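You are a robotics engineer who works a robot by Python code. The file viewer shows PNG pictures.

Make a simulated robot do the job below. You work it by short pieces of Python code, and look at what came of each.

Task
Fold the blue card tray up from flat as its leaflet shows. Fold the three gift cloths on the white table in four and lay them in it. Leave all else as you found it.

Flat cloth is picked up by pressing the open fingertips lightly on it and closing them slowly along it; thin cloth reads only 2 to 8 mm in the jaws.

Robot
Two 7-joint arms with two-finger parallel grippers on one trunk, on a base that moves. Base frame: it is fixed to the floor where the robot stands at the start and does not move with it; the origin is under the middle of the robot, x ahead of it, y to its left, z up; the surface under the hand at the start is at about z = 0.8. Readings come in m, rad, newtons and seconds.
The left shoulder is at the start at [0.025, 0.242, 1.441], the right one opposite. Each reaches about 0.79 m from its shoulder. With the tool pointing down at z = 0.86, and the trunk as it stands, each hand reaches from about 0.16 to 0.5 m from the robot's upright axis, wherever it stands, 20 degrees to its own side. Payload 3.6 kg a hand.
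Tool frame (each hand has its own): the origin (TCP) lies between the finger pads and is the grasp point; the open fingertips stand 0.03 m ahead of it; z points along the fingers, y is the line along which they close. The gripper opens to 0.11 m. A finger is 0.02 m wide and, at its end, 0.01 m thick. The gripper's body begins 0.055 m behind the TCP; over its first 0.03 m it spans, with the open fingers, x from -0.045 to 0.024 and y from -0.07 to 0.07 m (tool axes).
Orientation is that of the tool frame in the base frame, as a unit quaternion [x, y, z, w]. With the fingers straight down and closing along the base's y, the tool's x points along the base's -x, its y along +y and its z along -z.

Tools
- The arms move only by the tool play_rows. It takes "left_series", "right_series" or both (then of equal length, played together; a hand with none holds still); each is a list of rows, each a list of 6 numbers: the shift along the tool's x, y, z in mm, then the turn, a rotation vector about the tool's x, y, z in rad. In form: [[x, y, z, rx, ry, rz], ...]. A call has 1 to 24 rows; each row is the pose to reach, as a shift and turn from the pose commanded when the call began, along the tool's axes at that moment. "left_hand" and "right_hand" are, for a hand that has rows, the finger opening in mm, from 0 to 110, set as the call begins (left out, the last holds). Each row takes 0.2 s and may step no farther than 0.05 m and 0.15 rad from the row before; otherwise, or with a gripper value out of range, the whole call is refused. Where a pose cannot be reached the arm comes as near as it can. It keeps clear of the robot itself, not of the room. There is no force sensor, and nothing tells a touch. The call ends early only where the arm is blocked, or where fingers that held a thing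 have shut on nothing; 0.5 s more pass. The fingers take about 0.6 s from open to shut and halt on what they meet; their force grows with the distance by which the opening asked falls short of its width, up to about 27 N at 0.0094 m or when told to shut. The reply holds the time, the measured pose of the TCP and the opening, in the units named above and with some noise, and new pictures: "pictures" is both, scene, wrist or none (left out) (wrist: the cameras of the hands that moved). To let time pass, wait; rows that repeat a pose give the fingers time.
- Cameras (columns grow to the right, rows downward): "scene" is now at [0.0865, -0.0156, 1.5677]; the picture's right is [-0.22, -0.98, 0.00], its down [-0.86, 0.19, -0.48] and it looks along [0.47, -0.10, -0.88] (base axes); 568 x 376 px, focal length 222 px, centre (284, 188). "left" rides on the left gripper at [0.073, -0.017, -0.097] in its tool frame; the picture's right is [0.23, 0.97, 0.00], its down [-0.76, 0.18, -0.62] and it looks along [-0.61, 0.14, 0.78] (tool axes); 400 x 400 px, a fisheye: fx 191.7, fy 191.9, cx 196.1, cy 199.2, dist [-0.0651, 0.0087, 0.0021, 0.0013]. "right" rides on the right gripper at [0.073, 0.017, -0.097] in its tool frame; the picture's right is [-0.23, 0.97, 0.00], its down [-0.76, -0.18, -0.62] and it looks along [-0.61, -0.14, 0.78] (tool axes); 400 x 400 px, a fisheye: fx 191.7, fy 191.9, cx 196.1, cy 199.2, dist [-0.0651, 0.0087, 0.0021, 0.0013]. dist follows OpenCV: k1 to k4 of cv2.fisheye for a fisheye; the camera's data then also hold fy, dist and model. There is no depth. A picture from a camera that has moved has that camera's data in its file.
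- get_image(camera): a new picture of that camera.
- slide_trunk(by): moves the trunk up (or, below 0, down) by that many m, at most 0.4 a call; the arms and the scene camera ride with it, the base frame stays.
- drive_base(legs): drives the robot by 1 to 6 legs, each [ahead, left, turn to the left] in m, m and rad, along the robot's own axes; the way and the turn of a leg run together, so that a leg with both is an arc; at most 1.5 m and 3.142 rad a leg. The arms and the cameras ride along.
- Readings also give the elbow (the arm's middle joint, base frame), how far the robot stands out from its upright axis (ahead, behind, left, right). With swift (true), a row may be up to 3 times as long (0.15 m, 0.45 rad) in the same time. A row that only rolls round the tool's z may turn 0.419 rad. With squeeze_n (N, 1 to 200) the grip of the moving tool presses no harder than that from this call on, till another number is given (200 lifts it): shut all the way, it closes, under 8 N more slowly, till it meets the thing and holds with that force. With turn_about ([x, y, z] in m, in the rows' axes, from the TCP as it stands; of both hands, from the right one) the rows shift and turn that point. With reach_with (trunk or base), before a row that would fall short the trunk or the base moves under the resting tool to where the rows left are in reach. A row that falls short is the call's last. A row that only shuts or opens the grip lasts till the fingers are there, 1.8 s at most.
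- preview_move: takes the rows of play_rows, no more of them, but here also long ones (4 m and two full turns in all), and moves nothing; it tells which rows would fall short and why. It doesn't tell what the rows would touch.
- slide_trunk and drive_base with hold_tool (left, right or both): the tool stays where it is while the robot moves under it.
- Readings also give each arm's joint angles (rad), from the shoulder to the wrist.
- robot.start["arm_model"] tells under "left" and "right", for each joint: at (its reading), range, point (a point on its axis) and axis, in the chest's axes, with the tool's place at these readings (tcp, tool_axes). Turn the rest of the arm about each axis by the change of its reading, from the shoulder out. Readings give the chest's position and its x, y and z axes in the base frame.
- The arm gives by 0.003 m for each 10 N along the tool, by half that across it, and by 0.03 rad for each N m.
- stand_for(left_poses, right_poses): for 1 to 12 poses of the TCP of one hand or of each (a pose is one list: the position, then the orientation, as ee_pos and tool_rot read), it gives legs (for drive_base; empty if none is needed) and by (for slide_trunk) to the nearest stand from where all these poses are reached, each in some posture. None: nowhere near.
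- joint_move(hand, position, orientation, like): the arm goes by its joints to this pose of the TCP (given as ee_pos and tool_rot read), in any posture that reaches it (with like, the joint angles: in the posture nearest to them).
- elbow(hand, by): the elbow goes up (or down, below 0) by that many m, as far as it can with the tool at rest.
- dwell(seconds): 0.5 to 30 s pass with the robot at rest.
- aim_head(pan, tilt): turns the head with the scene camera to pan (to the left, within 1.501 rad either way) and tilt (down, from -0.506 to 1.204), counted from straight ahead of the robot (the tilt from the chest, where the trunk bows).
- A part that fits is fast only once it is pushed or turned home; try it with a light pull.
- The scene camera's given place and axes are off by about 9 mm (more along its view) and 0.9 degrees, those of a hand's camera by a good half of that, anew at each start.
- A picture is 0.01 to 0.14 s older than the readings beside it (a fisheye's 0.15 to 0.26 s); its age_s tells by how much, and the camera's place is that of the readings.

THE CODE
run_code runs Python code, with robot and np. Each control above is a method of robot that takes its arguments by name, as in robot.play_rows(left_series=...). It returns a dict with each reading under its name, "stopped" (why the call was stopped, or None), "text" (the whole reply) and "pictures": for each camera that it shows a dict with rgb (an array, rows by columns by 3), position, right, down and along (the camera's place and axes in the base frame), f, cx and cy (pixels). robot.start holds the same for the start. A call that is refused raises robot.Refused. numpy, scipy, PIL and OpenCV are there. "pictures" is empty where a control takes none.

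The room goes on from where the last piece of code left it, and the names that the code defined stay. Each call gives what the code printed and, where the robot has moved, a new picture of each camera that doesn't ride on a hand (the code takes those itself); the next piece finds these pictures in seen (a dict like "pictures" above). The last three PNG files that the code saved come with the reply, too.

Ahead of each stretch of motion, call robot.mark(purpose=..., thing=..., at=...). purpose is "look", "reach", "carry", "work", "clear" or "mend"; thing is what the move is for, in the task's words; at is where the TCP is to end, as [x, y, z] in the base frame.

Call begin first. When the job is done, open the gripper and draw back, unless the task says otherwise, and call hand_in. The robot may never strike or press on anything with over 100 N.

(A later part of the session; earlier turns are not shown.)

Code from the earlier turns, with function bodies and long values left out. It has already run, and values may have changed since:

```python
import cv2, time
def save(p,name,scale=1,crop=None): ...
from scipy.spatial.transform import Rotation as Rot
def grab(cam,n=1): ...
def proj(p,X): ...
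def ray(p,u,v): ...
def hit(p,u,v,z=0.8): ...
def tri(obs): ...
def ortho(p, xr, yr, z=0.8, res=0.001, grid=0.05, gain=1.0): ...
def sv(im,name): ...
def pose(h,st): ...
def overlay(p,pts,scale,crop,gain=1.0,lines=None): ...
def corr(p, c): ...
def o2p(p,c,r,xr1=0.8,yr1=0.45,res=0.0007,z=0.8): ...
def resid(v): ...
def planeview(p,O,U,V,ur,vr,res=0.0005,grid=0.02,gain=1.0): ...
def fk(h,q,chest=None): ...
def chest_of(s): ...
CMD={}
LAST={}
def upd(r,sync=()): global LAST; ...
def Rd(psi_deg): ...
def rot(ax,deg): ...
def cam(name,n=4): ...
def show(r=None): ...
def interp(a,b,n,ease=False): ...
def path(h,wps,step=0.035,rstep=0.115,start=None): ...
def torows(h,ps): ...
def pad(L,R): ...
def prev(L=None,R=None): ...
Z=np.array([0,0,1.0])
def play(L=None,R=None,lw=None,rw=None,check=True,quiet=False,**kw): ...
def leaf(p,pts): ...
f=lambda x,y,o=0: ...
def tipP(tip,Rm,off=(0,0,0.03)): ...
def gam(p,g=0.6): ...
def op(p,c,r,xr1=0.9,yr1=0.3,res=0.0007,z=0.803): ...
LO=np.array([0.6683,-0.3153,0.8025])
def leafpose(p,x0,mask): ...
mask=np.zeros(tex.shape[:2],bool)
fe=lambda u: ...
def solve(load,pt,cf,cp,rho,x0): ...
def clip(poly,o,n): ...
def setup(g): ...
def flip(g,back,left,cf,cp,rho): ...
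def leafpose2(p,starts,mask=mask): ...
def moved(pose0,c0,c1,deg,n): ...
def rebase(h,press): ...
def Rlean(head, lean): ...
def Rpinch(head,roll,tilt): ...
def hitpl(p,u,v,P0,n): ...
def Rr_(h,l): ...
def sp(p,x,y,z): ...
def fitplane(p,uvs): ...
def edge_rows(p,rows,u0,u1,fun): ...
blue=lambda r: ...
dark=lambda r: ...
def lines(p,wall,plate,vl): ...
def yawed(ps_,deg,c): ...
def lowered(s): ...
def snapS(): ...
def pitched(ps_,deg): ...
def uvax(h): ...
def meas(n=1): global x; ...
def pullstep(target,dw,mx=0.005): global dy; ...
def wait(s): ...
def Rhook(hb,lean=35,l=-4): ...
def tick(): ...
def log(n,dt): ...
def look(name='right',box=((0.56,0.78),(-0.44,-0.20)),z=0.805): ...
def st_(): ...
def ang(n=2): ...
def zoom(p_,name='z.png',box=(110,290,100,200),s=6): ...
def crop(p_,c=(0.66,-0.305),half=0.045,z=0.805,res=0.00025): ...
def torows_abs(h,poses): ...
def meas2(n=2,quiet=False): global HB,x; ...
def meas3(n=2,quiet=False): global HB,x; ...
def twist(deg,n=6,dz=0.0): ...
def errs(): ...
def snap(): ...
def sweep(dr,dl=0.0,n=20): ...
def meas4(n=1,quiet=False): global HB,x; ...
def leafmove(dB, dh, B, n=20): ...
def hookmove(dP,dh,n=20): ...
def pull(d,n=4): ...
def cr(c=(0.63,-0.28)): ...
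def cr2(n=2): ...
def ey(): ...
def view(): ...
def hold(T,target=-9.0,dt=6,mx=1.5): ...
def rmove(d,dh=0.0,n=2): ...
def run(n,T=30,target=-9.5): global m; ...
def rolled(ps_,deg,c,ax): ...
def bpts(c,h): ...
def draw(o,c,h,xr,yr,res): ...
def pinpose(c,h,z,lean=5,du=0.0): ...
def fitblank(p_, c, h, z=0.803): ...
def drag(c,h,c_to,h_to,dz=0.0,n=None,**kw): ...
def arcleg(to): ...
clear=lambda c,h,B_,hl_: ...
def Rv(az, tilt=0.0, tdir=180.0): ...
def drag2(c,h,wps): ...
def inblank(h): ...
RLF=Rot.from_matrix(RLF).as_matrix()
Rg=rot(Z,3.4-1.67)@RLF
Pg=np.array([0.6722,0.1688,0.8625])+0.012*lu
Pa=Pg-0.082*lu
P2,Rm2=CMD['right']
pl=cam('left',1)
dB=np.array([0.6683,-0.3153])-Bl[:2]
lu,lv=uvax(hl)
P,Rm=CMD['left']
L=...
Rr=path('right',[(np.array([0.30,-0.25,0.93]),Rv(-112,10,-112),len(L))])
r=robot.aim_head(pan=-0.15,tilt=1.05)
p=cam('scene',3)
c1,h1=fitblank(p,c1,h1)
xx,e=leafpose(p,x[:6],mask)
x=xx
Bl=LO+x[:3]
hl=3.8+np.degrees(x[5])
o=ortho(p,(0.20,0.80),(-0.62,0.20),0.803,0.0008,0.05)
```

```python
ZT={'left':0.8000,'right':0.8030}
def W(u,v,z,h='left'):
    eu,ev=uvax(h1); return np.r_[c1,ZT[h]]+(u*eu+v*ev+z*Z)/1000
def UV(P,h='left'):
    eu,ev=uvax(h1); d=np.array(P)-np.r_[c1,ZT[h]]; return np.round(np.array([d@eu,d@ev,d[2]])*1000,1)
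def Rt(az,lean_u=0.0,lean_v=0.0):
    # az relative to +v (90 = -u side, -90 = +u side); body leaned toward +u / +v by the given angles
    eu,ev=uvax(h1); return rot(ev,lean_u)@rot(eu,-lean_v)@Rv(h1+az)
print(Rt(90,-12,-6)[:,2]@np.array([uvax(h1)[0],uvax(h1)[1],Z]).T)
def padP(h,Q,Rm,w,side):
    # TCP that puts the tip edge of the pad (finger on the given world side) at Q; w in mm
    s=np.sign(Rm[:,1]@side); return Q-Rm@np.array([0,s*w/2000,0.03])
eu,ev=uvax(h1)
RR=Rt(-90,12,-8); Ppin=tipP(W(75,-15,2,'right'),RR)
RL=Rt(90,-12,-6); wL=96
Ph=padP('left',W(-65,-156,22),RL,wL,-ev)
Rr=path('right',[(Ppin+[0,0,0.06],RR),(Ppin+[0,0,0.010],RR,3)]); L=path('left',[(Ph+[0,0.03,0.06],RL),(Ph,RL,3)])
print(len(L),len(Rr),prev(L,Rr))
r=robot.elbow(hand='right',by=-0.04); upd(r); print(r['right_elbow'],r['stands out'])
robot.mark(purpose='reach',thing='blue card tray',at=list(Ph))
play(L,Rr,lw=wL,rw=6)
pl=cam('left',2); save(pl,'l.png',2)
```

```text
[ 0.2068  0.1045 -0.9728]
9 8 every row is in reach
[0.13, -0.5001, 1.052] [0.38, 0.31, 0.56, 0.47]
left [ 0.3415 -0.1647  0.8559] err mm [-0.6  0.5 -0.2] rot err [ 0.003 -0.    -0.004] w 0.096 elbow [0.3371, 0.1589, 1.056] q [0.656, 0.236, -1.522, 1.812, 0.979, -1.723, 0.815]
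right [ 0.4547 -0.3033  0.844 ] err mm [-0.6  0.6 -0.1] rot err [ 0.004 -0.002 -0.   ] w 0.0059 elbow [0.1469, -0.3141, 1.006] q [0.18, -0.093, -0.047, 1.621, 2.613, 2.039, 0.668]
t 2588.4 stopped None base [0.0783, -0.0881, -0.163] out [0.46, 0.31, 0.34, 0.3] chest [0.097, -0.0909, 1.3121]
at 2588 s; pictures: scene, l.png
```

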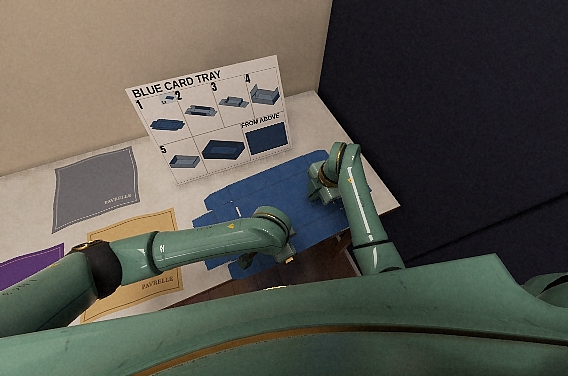

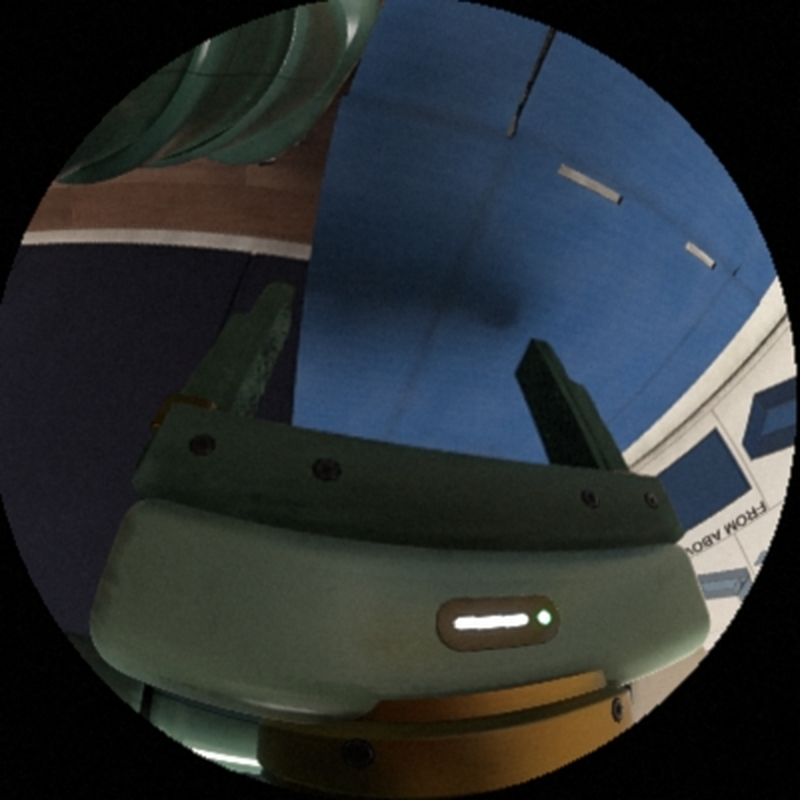

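```python
ANG=dict(wn=0,wf=0,enl=0,enr=0,efl=0,efr=0,fl=0,fr=0,il=0,ir=0)
def panels(A=None,z0=2.0):
    A=A or ANG; Ps={}
    Ps['base']=np.array([(-147,-87,0),(147,-87,0),(147,87,0),(-147,87,0)],float)
    for nm,sv_ in(('n',-1),('f',1)):
        a=np.radians(A['w'+nm]); d=np.array([0,sv_*np.cos(a),np.sin(a)]); nin=np.array([0,-sv_*np.sin(a),np.cos(a)]); o=np.array([0,sv_*87.,0]); U=np.array([1.,0,0])
        Ps['w'+nm]=np.array([o-144*U,o+144*U,o+144*U+60*d,o-144*U+60*d])
        for e,su in(('l',-1),('r',1)):
            b=np.radians(A['e'+nm+e]); t=su*U*np.cos(b)+nin*np.sin(b); o2=o+su*144*U
            Ps['e'+nm+e]=np.array([o2+s*t+hh*d for s,hh in((0,2),(77,2),(81,6),(81,41),(59,55),(0,58))])
    for e,su in(('l',-1),('r',1)):
        a=np.radians(A['f'+e]); b=np.radians(A['i'+e]); V=np.array([0,1.,0]); dr=lambda t:np.array([su*np.cos(t),0,np.sin(t)])
        o=np.array([su*147.,0,0]); o1=o+61*dr(a); o2=o1+8*dr(a+b/2); o3=o2+60*dr(a+b)
        Ps['f'+e]=np.array([o-87*V,o+87*V,o1+87*V,o1-87*V]); Ps['i'+e]=np.array([o2-82*V,o2+82*V,o3+82*V,o3-82*V])
    eu,ev=uvax(h1); M=np.array([eu,ev,Z])
    return {k:np.r_[c1,0.801+z0/1000]+v@M/1000 for k,v in Ps.items()}
def overlay(p_,s=2,A=None,g=0.7,box=None):
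    im=cv2.resize((255*(p_['rgb']/255.)**g).astype(np.uint8),None,fx=s,fy=s,interpolation=cv2.INTER_CUBIC)
    for k,P in panels(A).items():
        Q=np.vstack([P[i]+np.linspace(0,1,12)[:,None]*(P[(i+1)%len(P)]-P[i]) for i in range(len(P))])
        ok=((Q-p_['position'])@p_['along'])/np.linalg.norm(Q-p_['position'],axis=1)>0.35
        uv=(proj(p_,Q)+0.5)*s-0.5
        for i in range(len(Q)-1):
            if ok[i] and ok[i+1]: cv2.line(im,tuple(np.round(uv[i]*4).astype(int)),tuple(np.round(uv[i+1]*4).astype(int)),(255,60,0),1,cv2.LINE_AA,2)
    if box: im=im[box[2]*s:box[3]*s,box[0]*s:box[1]*s]
    return im
pa=cam('right',2)
sv(np.hstack([overlay(pl),overlay(pa)]),'lr.png')
```

```text
at 2588 s; pictures: lr.png
```

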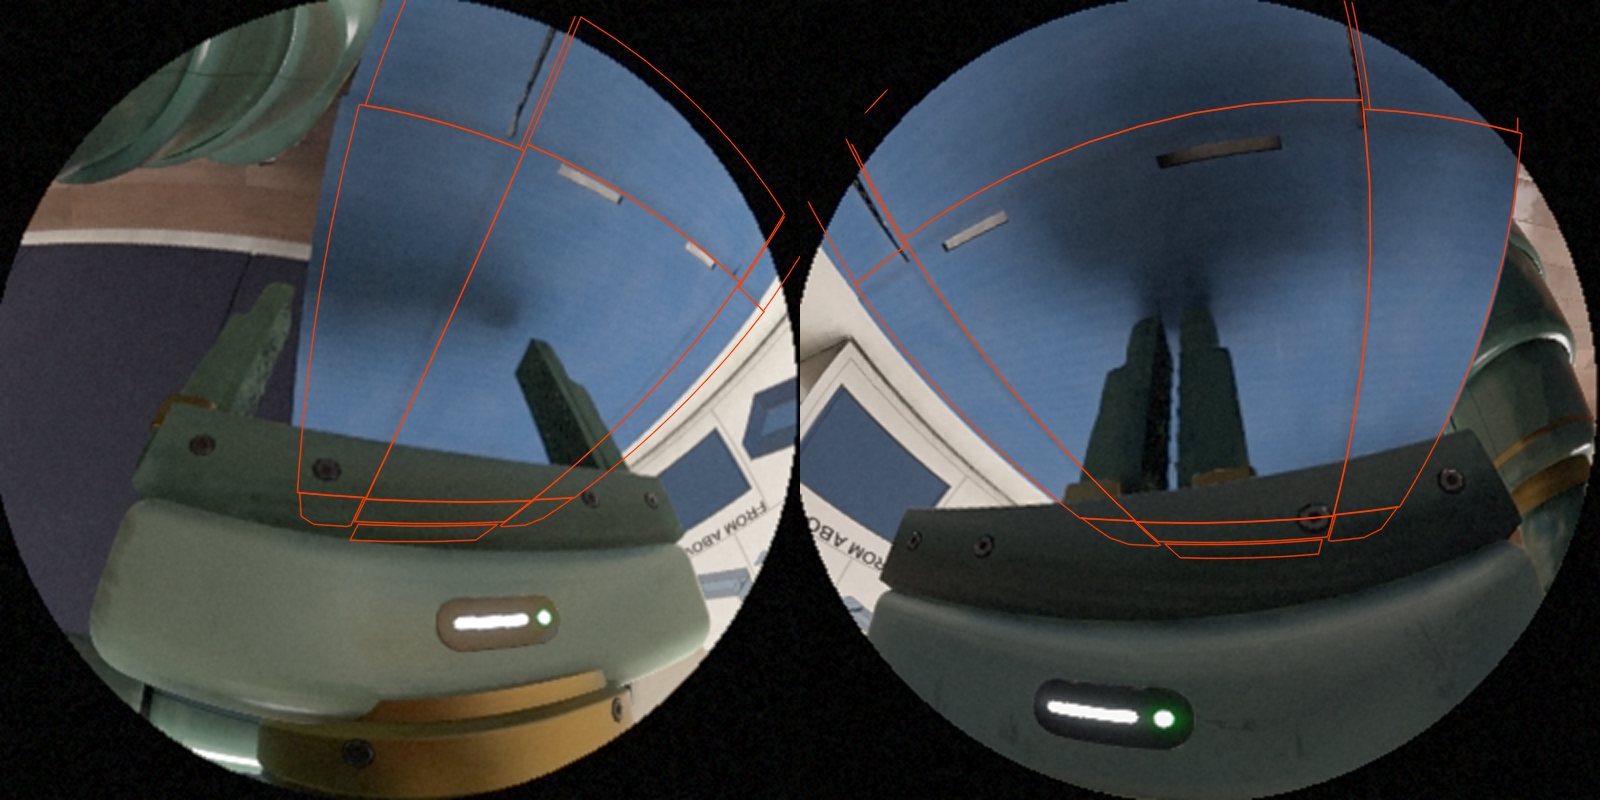

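```python
print(ANG, c1, h1, ZT, wL)
show()
```

```text
{'wn': 0, 'wf': 0, 'enl': 0, 'enr': 0, 'efl': 0, 'efr': 0, 'fl': 0, 'fr': 0, 'il': 0, 'ir': 0} [ 0.4627 -0.2208] 8.204595360955938 {'left': 0.8, 'right': 0.803} 96
left [ 0.3415 -0.1647  0.8559] err mm [-0.6  0.5 -0.2] rot err [ 0.003 -0.    -0.004] w 0.096 elbow [0.3371, 0.1589, 1.056] q [0.656, 0.236, -1.522, 1.812, 0.979, -1.723, 0.815]
right [ 0.4547 -0.3033  0.844 ] err mm [-0.6  0.6 -0.1] rot err [ 0.004 -0.002 -0.   ] w 0.0059 elbow [0.1469, -0.3141, 1.006] q [0.18, -0.093, -0.047, 1.621, 2.613, 2.039, 0.668]
t 2588.4 stopped None base [0.0783, -0.0881, -0.163] out [0.46, 0.31, 0.34, 0.3] chest [0.097, -0.0909, 1.3121]
at 2588 s; pictures: none, as the robot has not moved
```

```python
ps=cam('scene'); pl=cam('left'); pr=cam('right')
sv(overlay(ps,2),'a.png'); sv(np.hstack([overlay(pl,2),overlay(pr,2)]),'b.png')
import glob; print(glob.glob('*.png')); print(glob.glob('/tmp/*.png'))
```

```text
['or.png', 'r.png', 'I.png', 'ol.png', 'a.png', 'os.png', 'c.png', 's.png', 'H.png', 'lr.png', 'l.png', 'z.png', 'left.png', 'seq.png', 'o2.png', 'r2.png', 'o.png', 'b.png', 'right.png']
[]
at 2588 s; pictures: a.png, b.png
```

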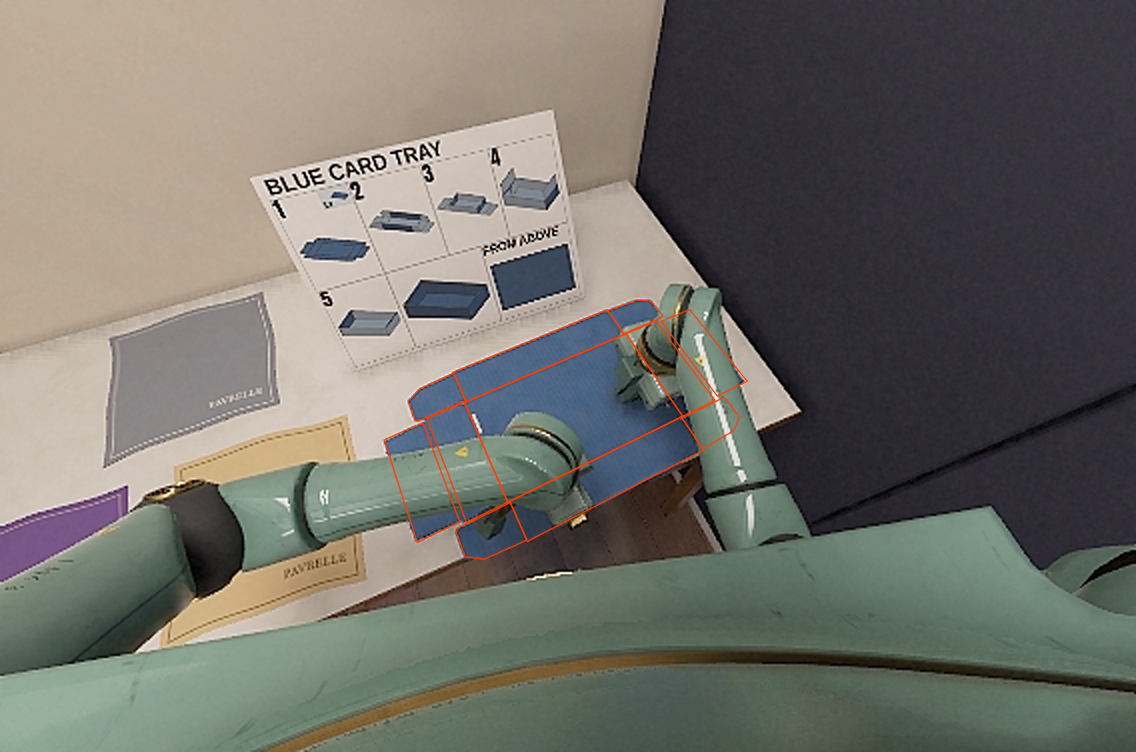

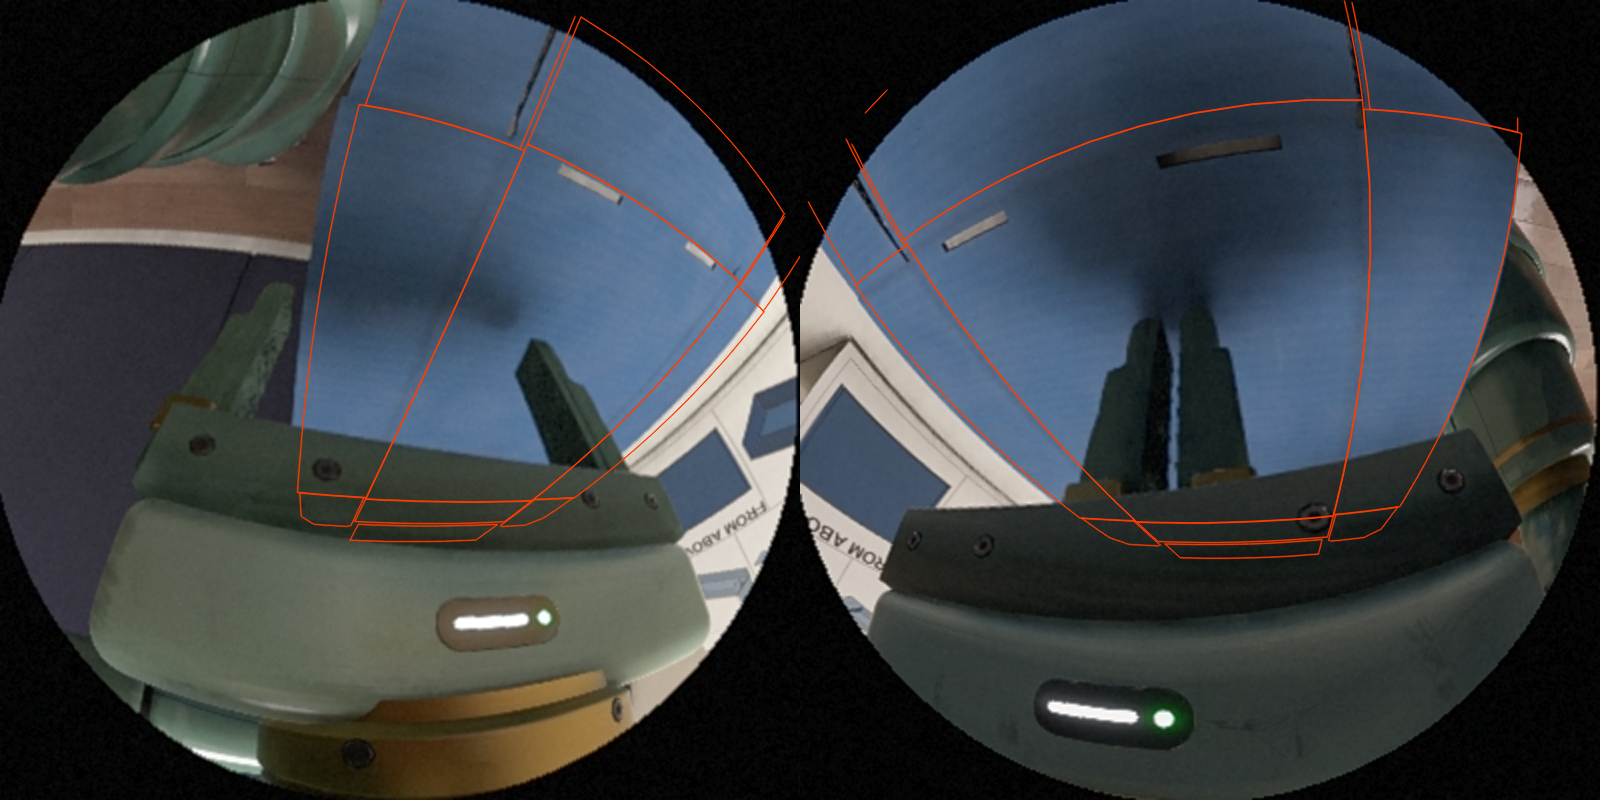

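```python
eu,ev=uvax(h1)
robot.mark(purpose='reach',thing='blue card tray, near long wall',at=list(padP('left',W(-65,-150,-4),RL,wL,-ev)))
Lp=path('left',[(padP('left',W(-65,-157,-3),RL,wL,-ev),RL,2),(padP('left',W(-65,-150,-4),RL,wL,-ev),RL,2)])
Rp=path('right',[(Ppin+np.array([0,0,0.001]),RR,1),(Ppin-np.array([0,0,0.004]),RR,1),(Ppin-np.array([0,0,0.004]),RR,2)])
r=play(Lp,Rp,quiet=True); errs()
pl=cam('left'); sv(overlay(pl,2),'b.png')
```

```text
L [-2.4  0.2 -0.2] yaw -0.005 w 0.0965  R [-0.1  0.4  6.9] w 0.006
at 2589 s; pictures: scene, b.png
```

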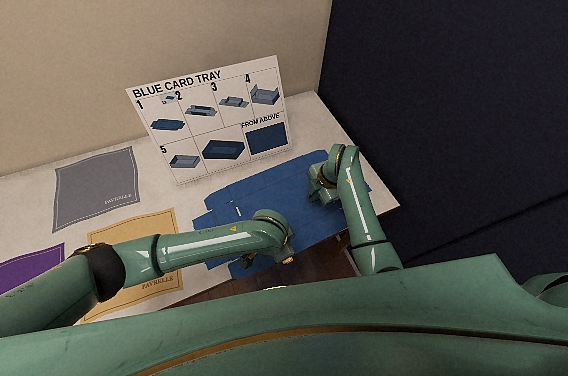

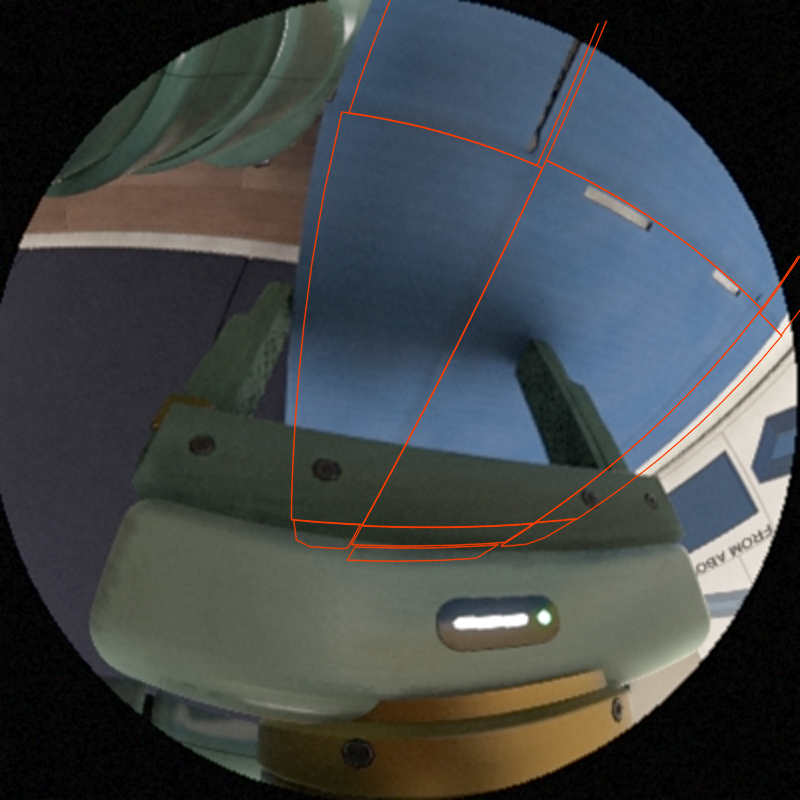

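```python
robot.mark(purpose='work',thing='blue card tray, near long wall',at=list(padP('left',W(-65,-128,40),RL,wL,-ev)))
wps=[]
for th in (6,14,23,32,41,50):
    t=np.radians(th); wps.append((padP('left',W(-65,-92-57.5*np.cos(t),1.5+58*np.sin(t)-5.5-th/25),RL,wL,-ev),RL,1))
r=play(path('left',wps),quiet=True); errs()
ANG['wn']=50
pl=cam('left'); pr=cam('right'); sv(np.hstack([overlay(pl,2),overlay(pr,2)]),'b.png')
```

```text
L [-0.2  0.2 -0.7] yaw -0.004 w 0.096  R [0.9 0.6 6.7] w 0.0057
at 2592 s; pictures: scene, b.png
```

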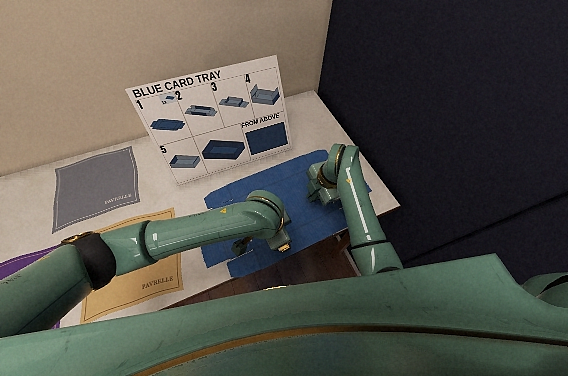

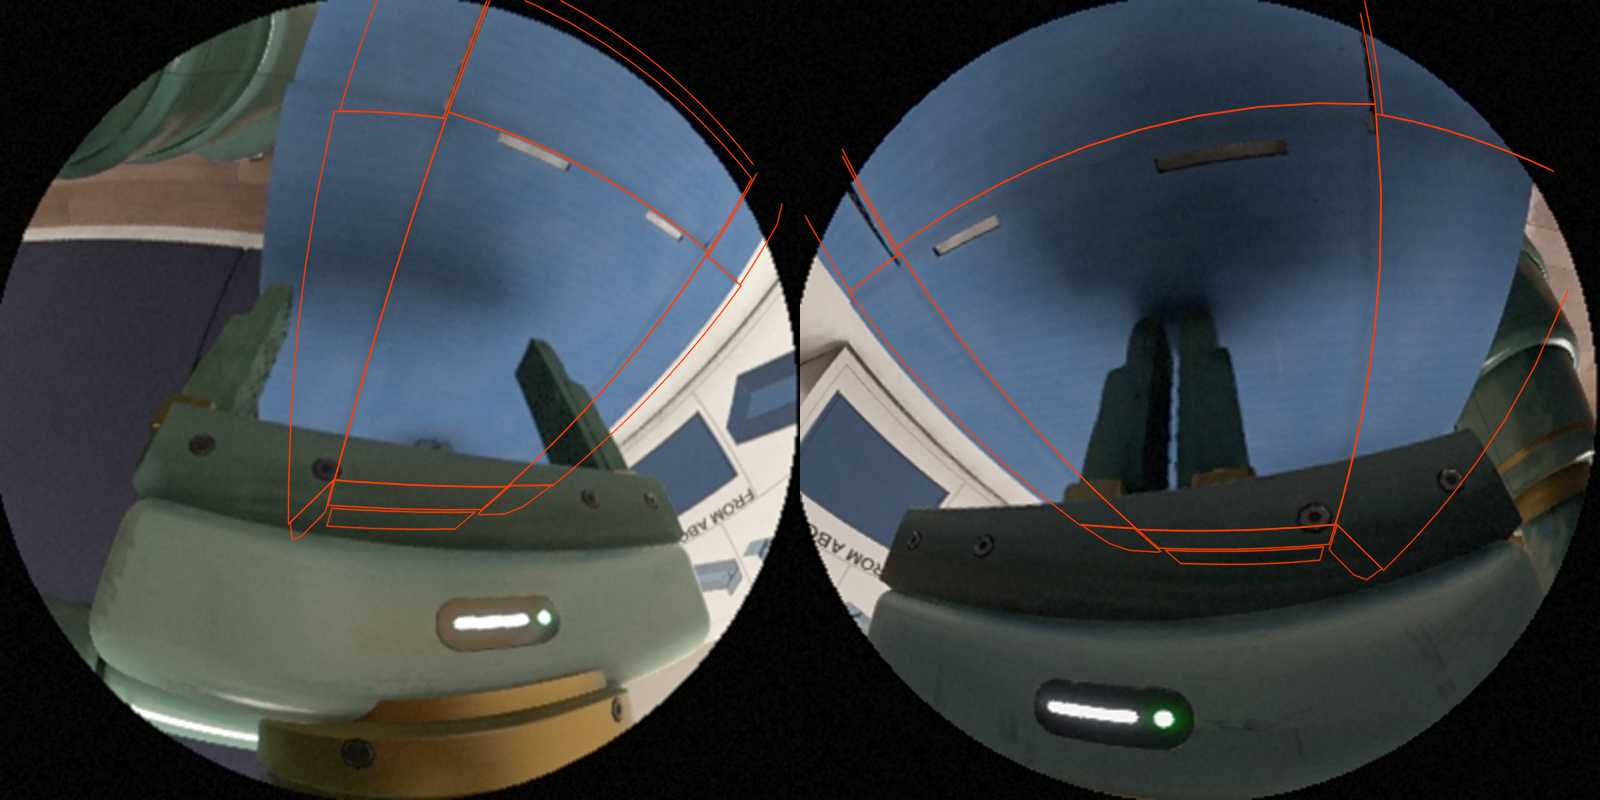

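```python
ANG['wn']=0
def uvortho(p_,ur=(-300,300),vr=(-200,200),z=2,res=0.5,h='left',g=0.6,grid=20):
    us=np.arange(ur[0],ur[1],res); vs=np.arange(vr[1],vr[0],-res)
    U,V=np.meshgrid(us,vs); eu,ev=uvax(h1)
    P=np.r_[c1,0.801]+(U[...,None]*eu+V[...,None]*ev+z*Z)/1000
    uv=proj(p_,P).astype(np.float32)
    im=cv2.remap(p_['rgb'],uv[...,0],uv[...,1],cv2.INTER_CUBIC)
    im=(255*(im/255.)**g).astype(np.uint8); ov=im.copy()
    for u in np.arange(np.ceil(ur[0]/grid)*grid,ur[1],grid):
        c=int(round((u-ur[0])/res)); cv2.line(ov,(c,0),(c,im.shape[0]),(255,255,0),1)
    for v in np.arange(np.ceil(vr[0]/grid)*grid,vr[1],grid):
        r_=int(round((vr[1]-v)/res)); cv2.line(ov,(0,r_),(im.shape[1],r_),(255,255,0),1)
    im=cv2.addWeighted(im,0.75,ov,0.25,0)
    for u in np.arange(np.ceil(ur[0]/grid/2)*grid*2,ur[1],grid*2):
        cv2.putText(im,'%d'%u,(int((u-ur[0])/res)+2,12),0,0.45,(255,0,0),1)
    for v in np.arange(np.ceil(vr[0]/grid)*grid,vr[1],grid):
        cv2.putText(im,'%d'%v,(2,int((vr[1]-v)/res)-2),0,0.45,(255,0,0),1)
    return im
sv(uvortho(pl,(-260,60),(-200,120),res=0.4),'a.png')
sv(uvortho(pr,(0,300),(-200,160),res=0.4),'b.png')
for u in (-125,):
  for lu in (-12,-25,-40):
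    for lv in (-30,-40,-50):
        Rm=Rt(90,lu,lv); P=padP('left',W(u,-143,-8),Rm,wL,-ev)
        print(u,lu,lv,np.round(P,3),prev(path('left',[(P,Rm)]))[:150])
```

```text
-125 -12 -30 [ 0.328 -0.103  0.841] every row is in reach
-125 -12 -40 [ 0.319 -0.104  0.845] left hand would fall short: row 4, 5, 6 (row 4: the arm would meet the robot's body; short by 0.003 m and 0.017 rad; the last pose is in reach with th
-125 -12 -50 [ 0.309 -0.105  0.847] left hand would fall short: row 4, 5, 6, 7 (row 4: the arm would meet the robot's body; short by 0.008 m and 0.07 rad; no clear posture reaches the la
-125 -25 -30 [ 0.327 -0.093  0.837] every row is in reach
-125 -25 -40 [ 0.317 -0.093  0.841] every row is in reach
-125 -25 -50 [ 0.308 -0.093  0.843] left hand would fall short: row 4, 5, 6, 7 (row 4: the arm would meet the robot's body; short by 0.01 m and 0.087 rad; no clear posture reaches the la
-125 -40 -30 [ 0.325 -0.082  0.83 ] every row is in reach
-125 -40 -40 [ 0.316 -0.081  0.833] every row is in reach
-125 -40 -50 [ 0.306 -0.081  0.835] left hand would fall short: row 7, 8 (row 7: the arm would meet the robot's body; short by 0.007 m and 0.052 rad; the last pose is in reach with the t
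at 2592 s; pictures: scene, a.png, b.png
```

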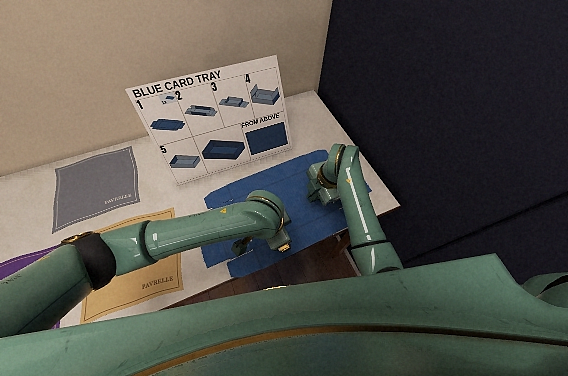

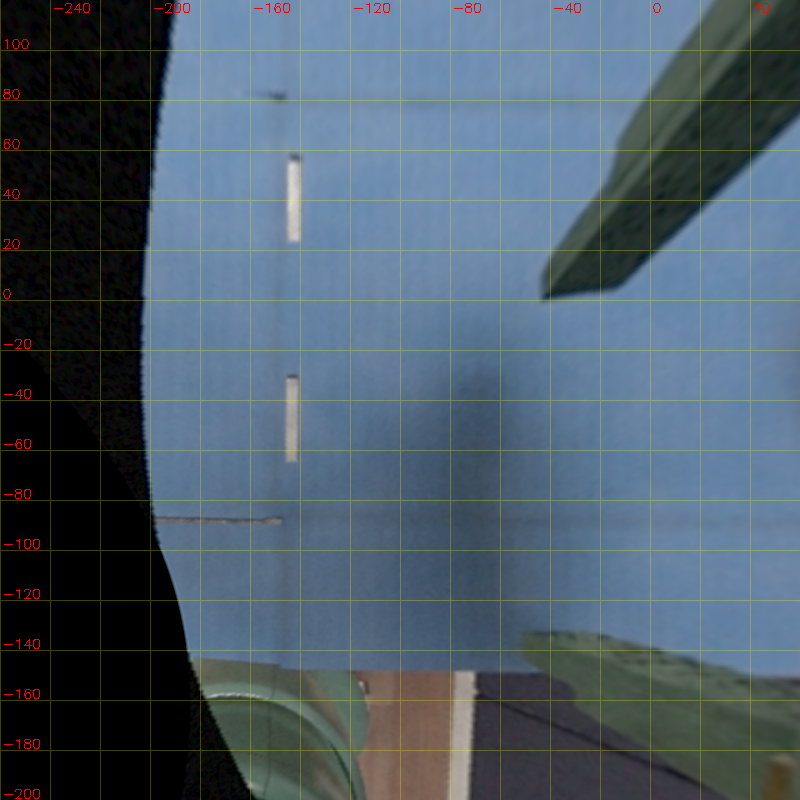

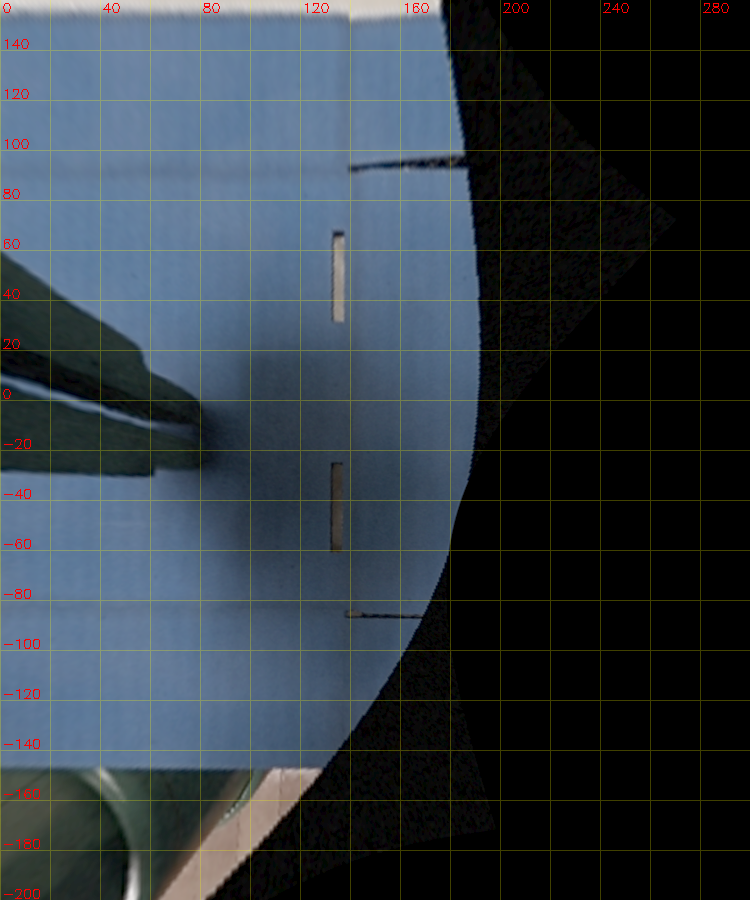

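```python
def Rt2(az,lean_u=0.0,lean_v=0.0):
    eu,ev=uvax(h1); return rot(eu,-lean_v)@rot(ev,lean_u)@Rv(h1+az)
for u in (-120,):
  for lu in (-20,-30,-40):
    for lv in (-36,-42,-48):
        Rm=Rt2(90,lu,lv); P=padP('left',W(u,-141,-9),Rm,wL,-ev); P0=padP('left',W(u,-156,-6),Rm,wL,-ev)
        print(u,lu,lv,np.round(P,3),prev(path('left',[(P0,Rm),(P,Rm)]))[:150])
# table edge in tray coordinates
A_=np.array([0.2506,0.6706,0.8]);B_=np.array([0.348,-0.56,0.8])
for t in (0.6,0.65,0.7,0.75,0.8,0.85,0.9): print(UV(A_+t*(B_-A_)))
```

```text
-120 -20 -36 [ 0.327 -0.109  0.842] left hand would fall short: row 4, 5, 6 (row 4: the arm would meet the robot's body; short by 0.012 m and 0.087 rad; another posture of the arm reache
-120 -20 -42 [ 0.321 -0.11   0.844] left hand would fall short: row 4, 5, 6, 7 (row 4: the arm would meet the robot's body; short by 0.011 m and 0.087 rad; another posture of the arm rea
-120 -20 -48 [ 0.316 -0.11   0.846] left hand would fall short: row 4, 5, 6, 7, 8 (row 4: the arm would meet the robot's body; short by 0.009 m and 0.087 rad; another posture of the arm 
-120 -30 -36 [ 0.327 -0.104  0.84 ] every row is in reach
-120 -30 -42 [ 0.322 -0.105  0.842] every row is in reach
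-120 -30 -48 [ 0.317 -0.106  0.844] left hand would fall short: row 7 (row 7: the arm would meet the robot's body; short by 0.005 m and 0.035 rad; another posture of the arm reaches the 
-120 -40 -36 [ 0.328 -0.099  0.838] every row is in reach
-120 -40 -42 [ 0.323 -0.1    0.84 ] every row is in reach
-120 -40 -48 [ 0.318 -0.101  0.842] every row is in reach
[-173.4 -130.2    0. ]
[-111.8 -134.2    0. ]
[ -50.3 -138.1    0. ]
[  11.3 -142.1    0. ]
[  72.9 -146.1    0. ]
[ 134.5 -150.     0. ]
[ 196.1 -154.     0. ]
at 2592 s; pictures: scene
```

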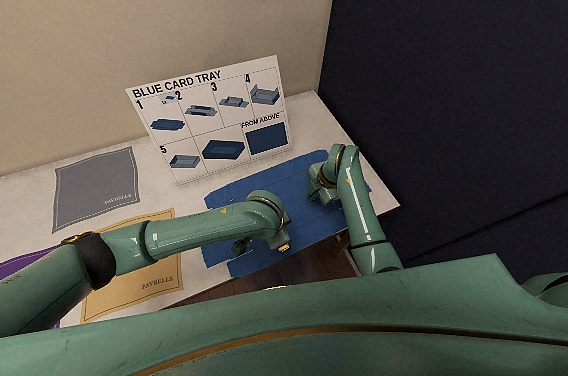

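```python
RL=Rt2(90,-32,-40)
d40=np.array([np.sin(np.radians(40)),-np.cos(np.radians(40))])
def LP(u,v,z,Rm=None,side=None): 
    Rm=RL if Rm is None else Rm
    return padP('left',W(u,v,z),Rm,wL,-ev if side is None else side)
robot.mark(purpose='mend',thing='blue card tray, near long wall',at=list(LP(-118,-141,-8)))
Rmid=Rt2(90,-24,-18)
wps=[(LP(-100,-158,22,Rmid),Rmid),(LP(-118,-157,-9),RL),(LP(-118,-141,-9),RL,2)]
r=play(path('left',wps),quiet=True); errs()
pl=cam('left'); sv(overlay(pl,2),'b.png')
```

```text
L [-3.6 -1.1  0.1] yaw -0.001 w 0.0968  R [0.8 0.6 6.7] w 0.0054
at 2594 s; pictures: scene, b.png
```

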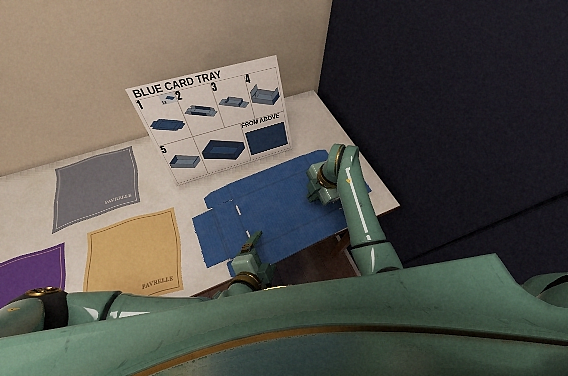

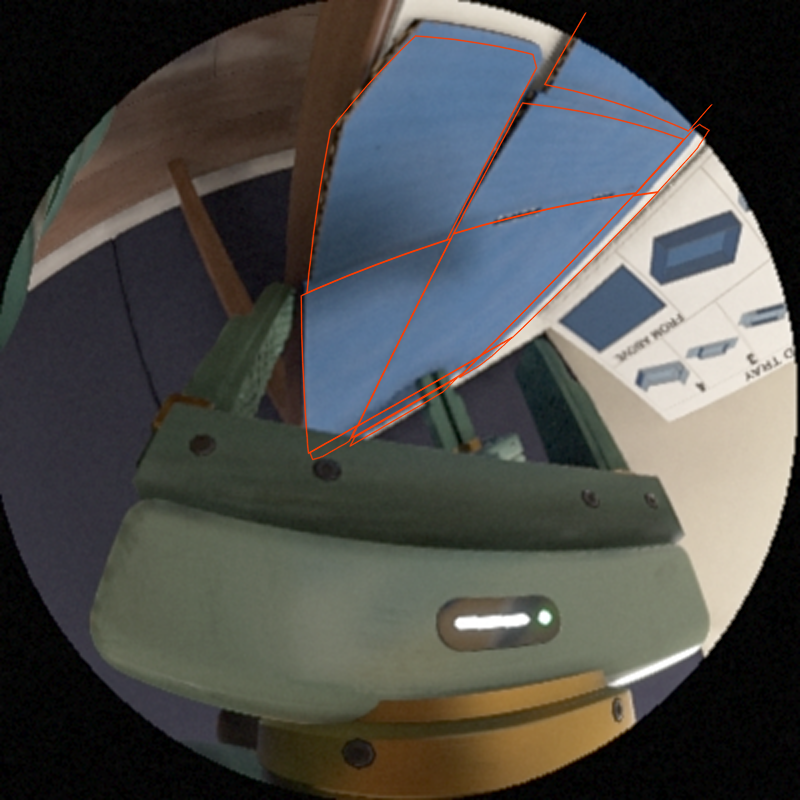

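```python
robot.mark(purpose='work',thing='blue card tray, near long wall',at=list(LP(-118,-121,38)))
wps=[(LP(-118,-143.8,-5),RL,1),(LP(-118,-143.5,1),RL,1)]
for th,s in ((10,4.5),(20,5),(30,6),(40,7.5),(50,9)):
    t=np.radians(th); E=np.array([-88-59*np.cos(t),59*np.sin(t)]); T=E+s*d40+1.5*np.array([np.cos(t),-np.sin(t)])
    wps.append((LP(-118,T[0],T[1]),RL,1))
r=play(path('left',wps),quiet=True); errs()
ANG['wn']=50
pl=cam('left'); pr=cam('right'); sv(np.hstack([overlay(pl,2),overlay(pr,2)]),'b.png')
```

```text
L [ 0.1  0.1 -0.3] yaw 0.002 w 0.096  R [1.4 0.7 6.7] w 0.0053
at 2596 s; pictures: scene, b.png
```

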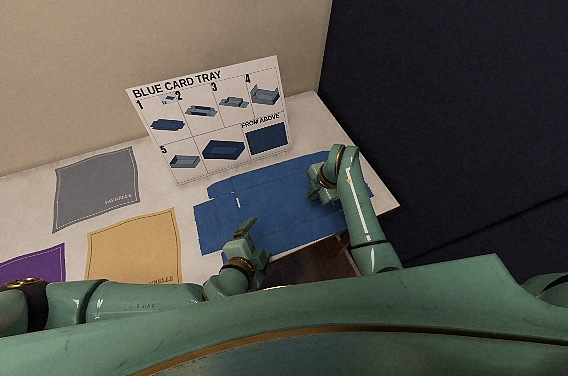

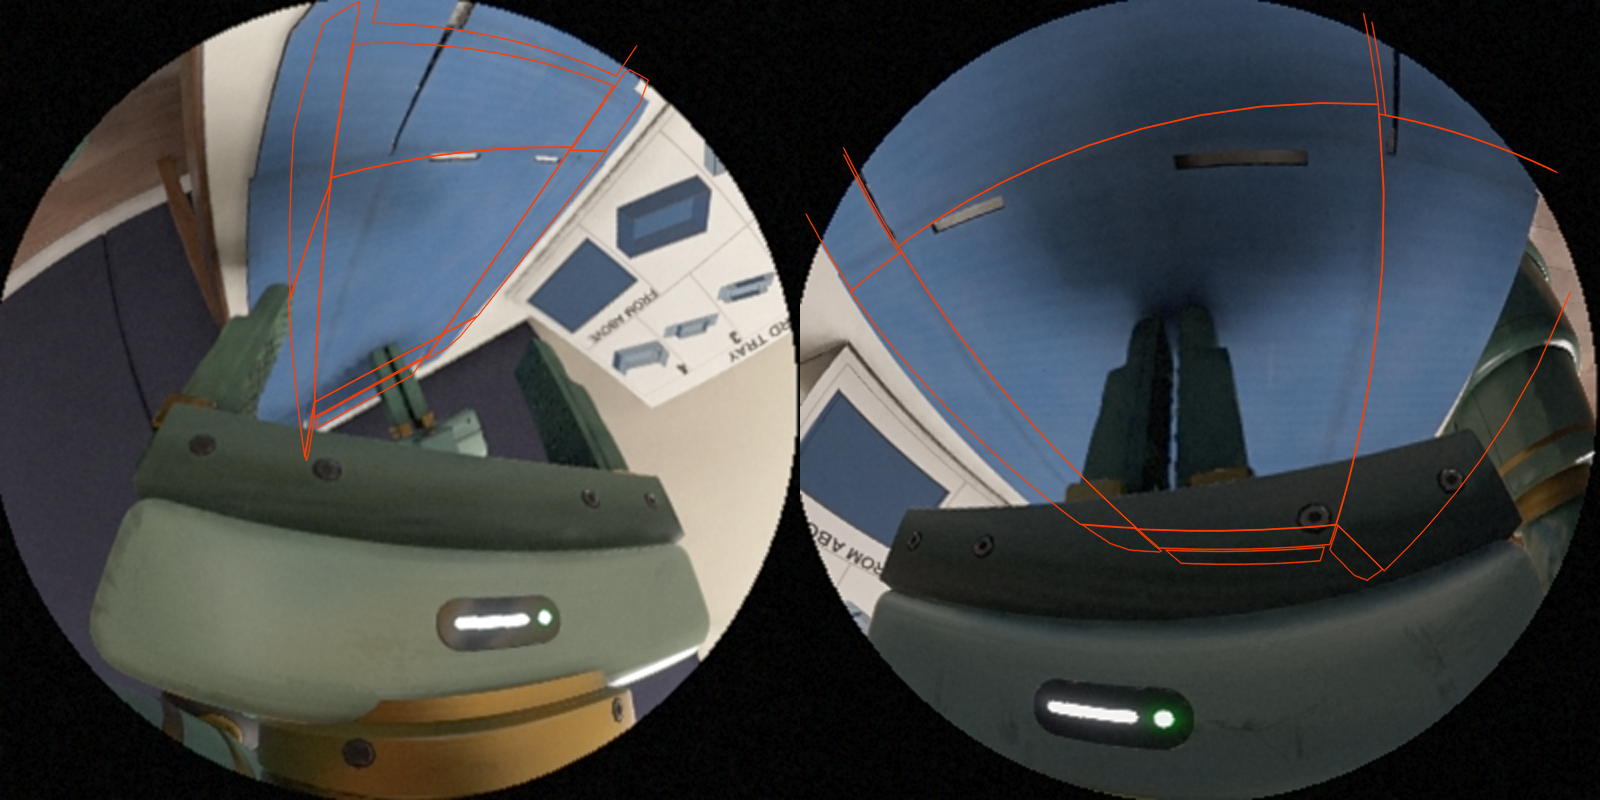

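```python
ANG['wn']=0
ps=cam('scene')
res=fitblank(ps,c1,h1-6); print(res)
```

```text
(array([ 0.4754, -0.2231]), np.float64(1.4002753132768537))
at 2596 s; pictures: none, as the robot has not moved
```

```python
c1,h1=res; eu,ev=uvax(h1)
sv(overlay(ps,3,box=(130,430,90,310)),'a.png')
sv(np.hstack([uvortho(pl,(-300,60),(-200,200),res=0.5),uvortho(pr,(-60,300),(-200,200),res=0.5)]),'b.png')
for t in (0.6,0.65,0.7,0.75,0.8,0.85,0.9): print(UV(A_+t*(B_-A_)))
print(UV([0.670,-0.315,0.8]),UV([0.641,0.096,0.8]), UV(pose('right',LAST)[0]+0.03*RR[:,2]))
```

```text
[-159.3 -162.5    0. ]
[ -97.7 -159.1    0. ]
[ -36.1 -155.8    0. ]
[  25.6 -152.4    0. ]
[  87.2 -149.     0. ]
[ 148.8 -145.7    0. ]
[ 210.4 -142.3    0. ]
[ 96.6 192.3   0. ] [-314.9  173.4    0. ] [ 73.  -17.2   7.7]
at 2596 s; pictures: a.png, b.png
```

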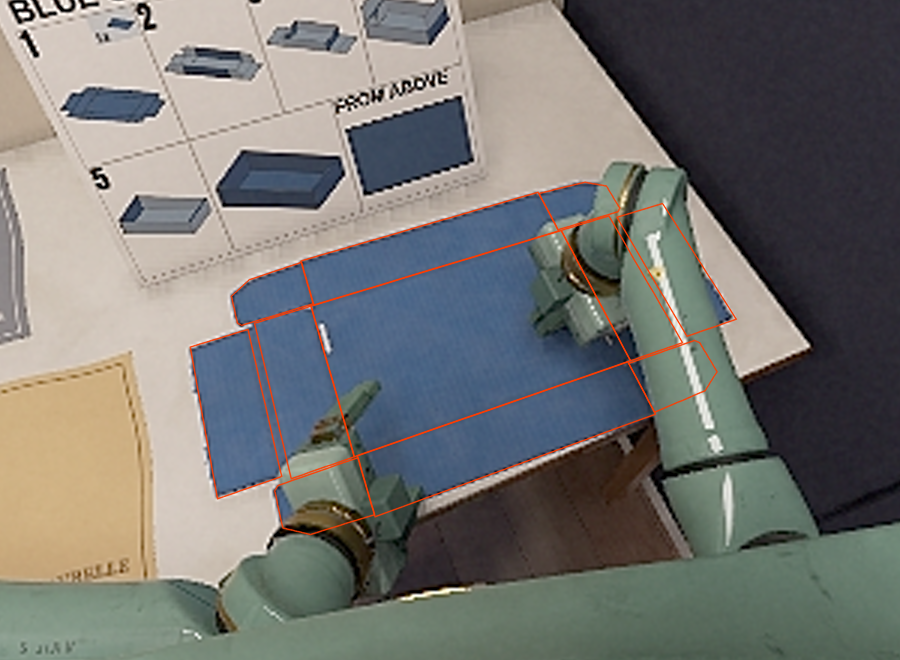

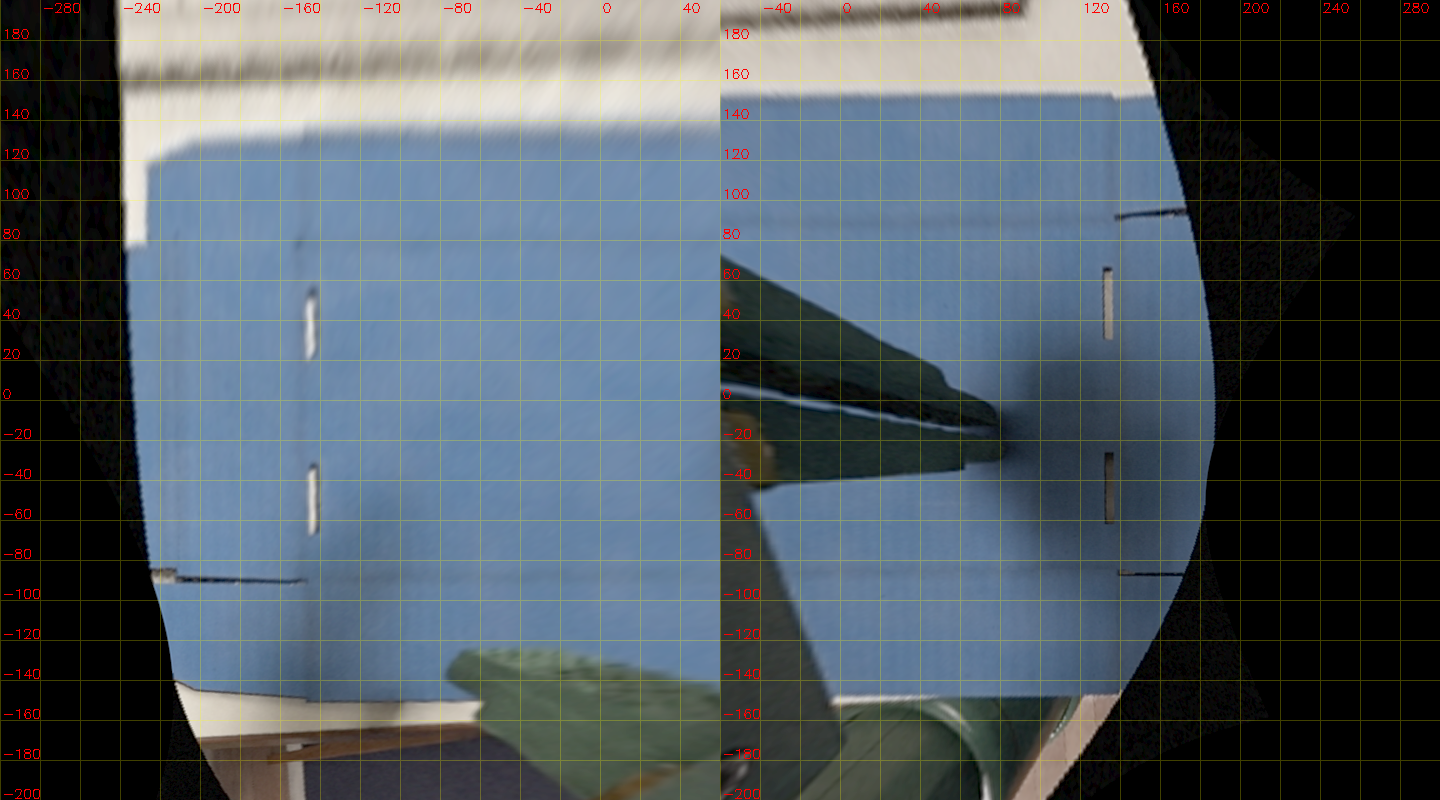

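```python
RR0=CMD['right'][1]; P0=CMD['right'][0]
RR=Rt(-90,22,-8); RL=Rt2(90,-8,-4)
Ppin=tipP(W(8,-10,3+3.5,'right'),RR)
Rp=path('right',[(P0+np.array([0,0,0.02]),RR0,1),(Ppin+np.array([0,0,0.012]),RR,3),(Ppin-np.array([0,0,0.006]),RR,2)])
Lp=path('left',[(LP(-50,-157,22),RL,6),(LP(-50,-156,1),RL,2)])
print(len(Rp),len(Lp),prev(Lp,Rp))
robot.mark(purpose='mend',thing='blue card tray, near long wall',at=list(LP(-50,-156,1)))
r=play(Lp,Rp,quiet=True); errs(); print(UV(pose('right',r)[0]+0.03*RR[:,2],'right'))
pl=cam('left'); sv(overlay(pl,2),'b.png'); sv(uvortho(pl,(-200,60),(-200,100),res=0.4),'a.png')
```

```text
6 9 every row is in reach
   L [-0.3  0.2  0.8] yaw 0.000 w 0.096  R [-0.4  0.7  5.7] w 0.0058
[  7.2 -10.4   6.2]
at 2598 s; pictures: scene, b.png, a.png
```

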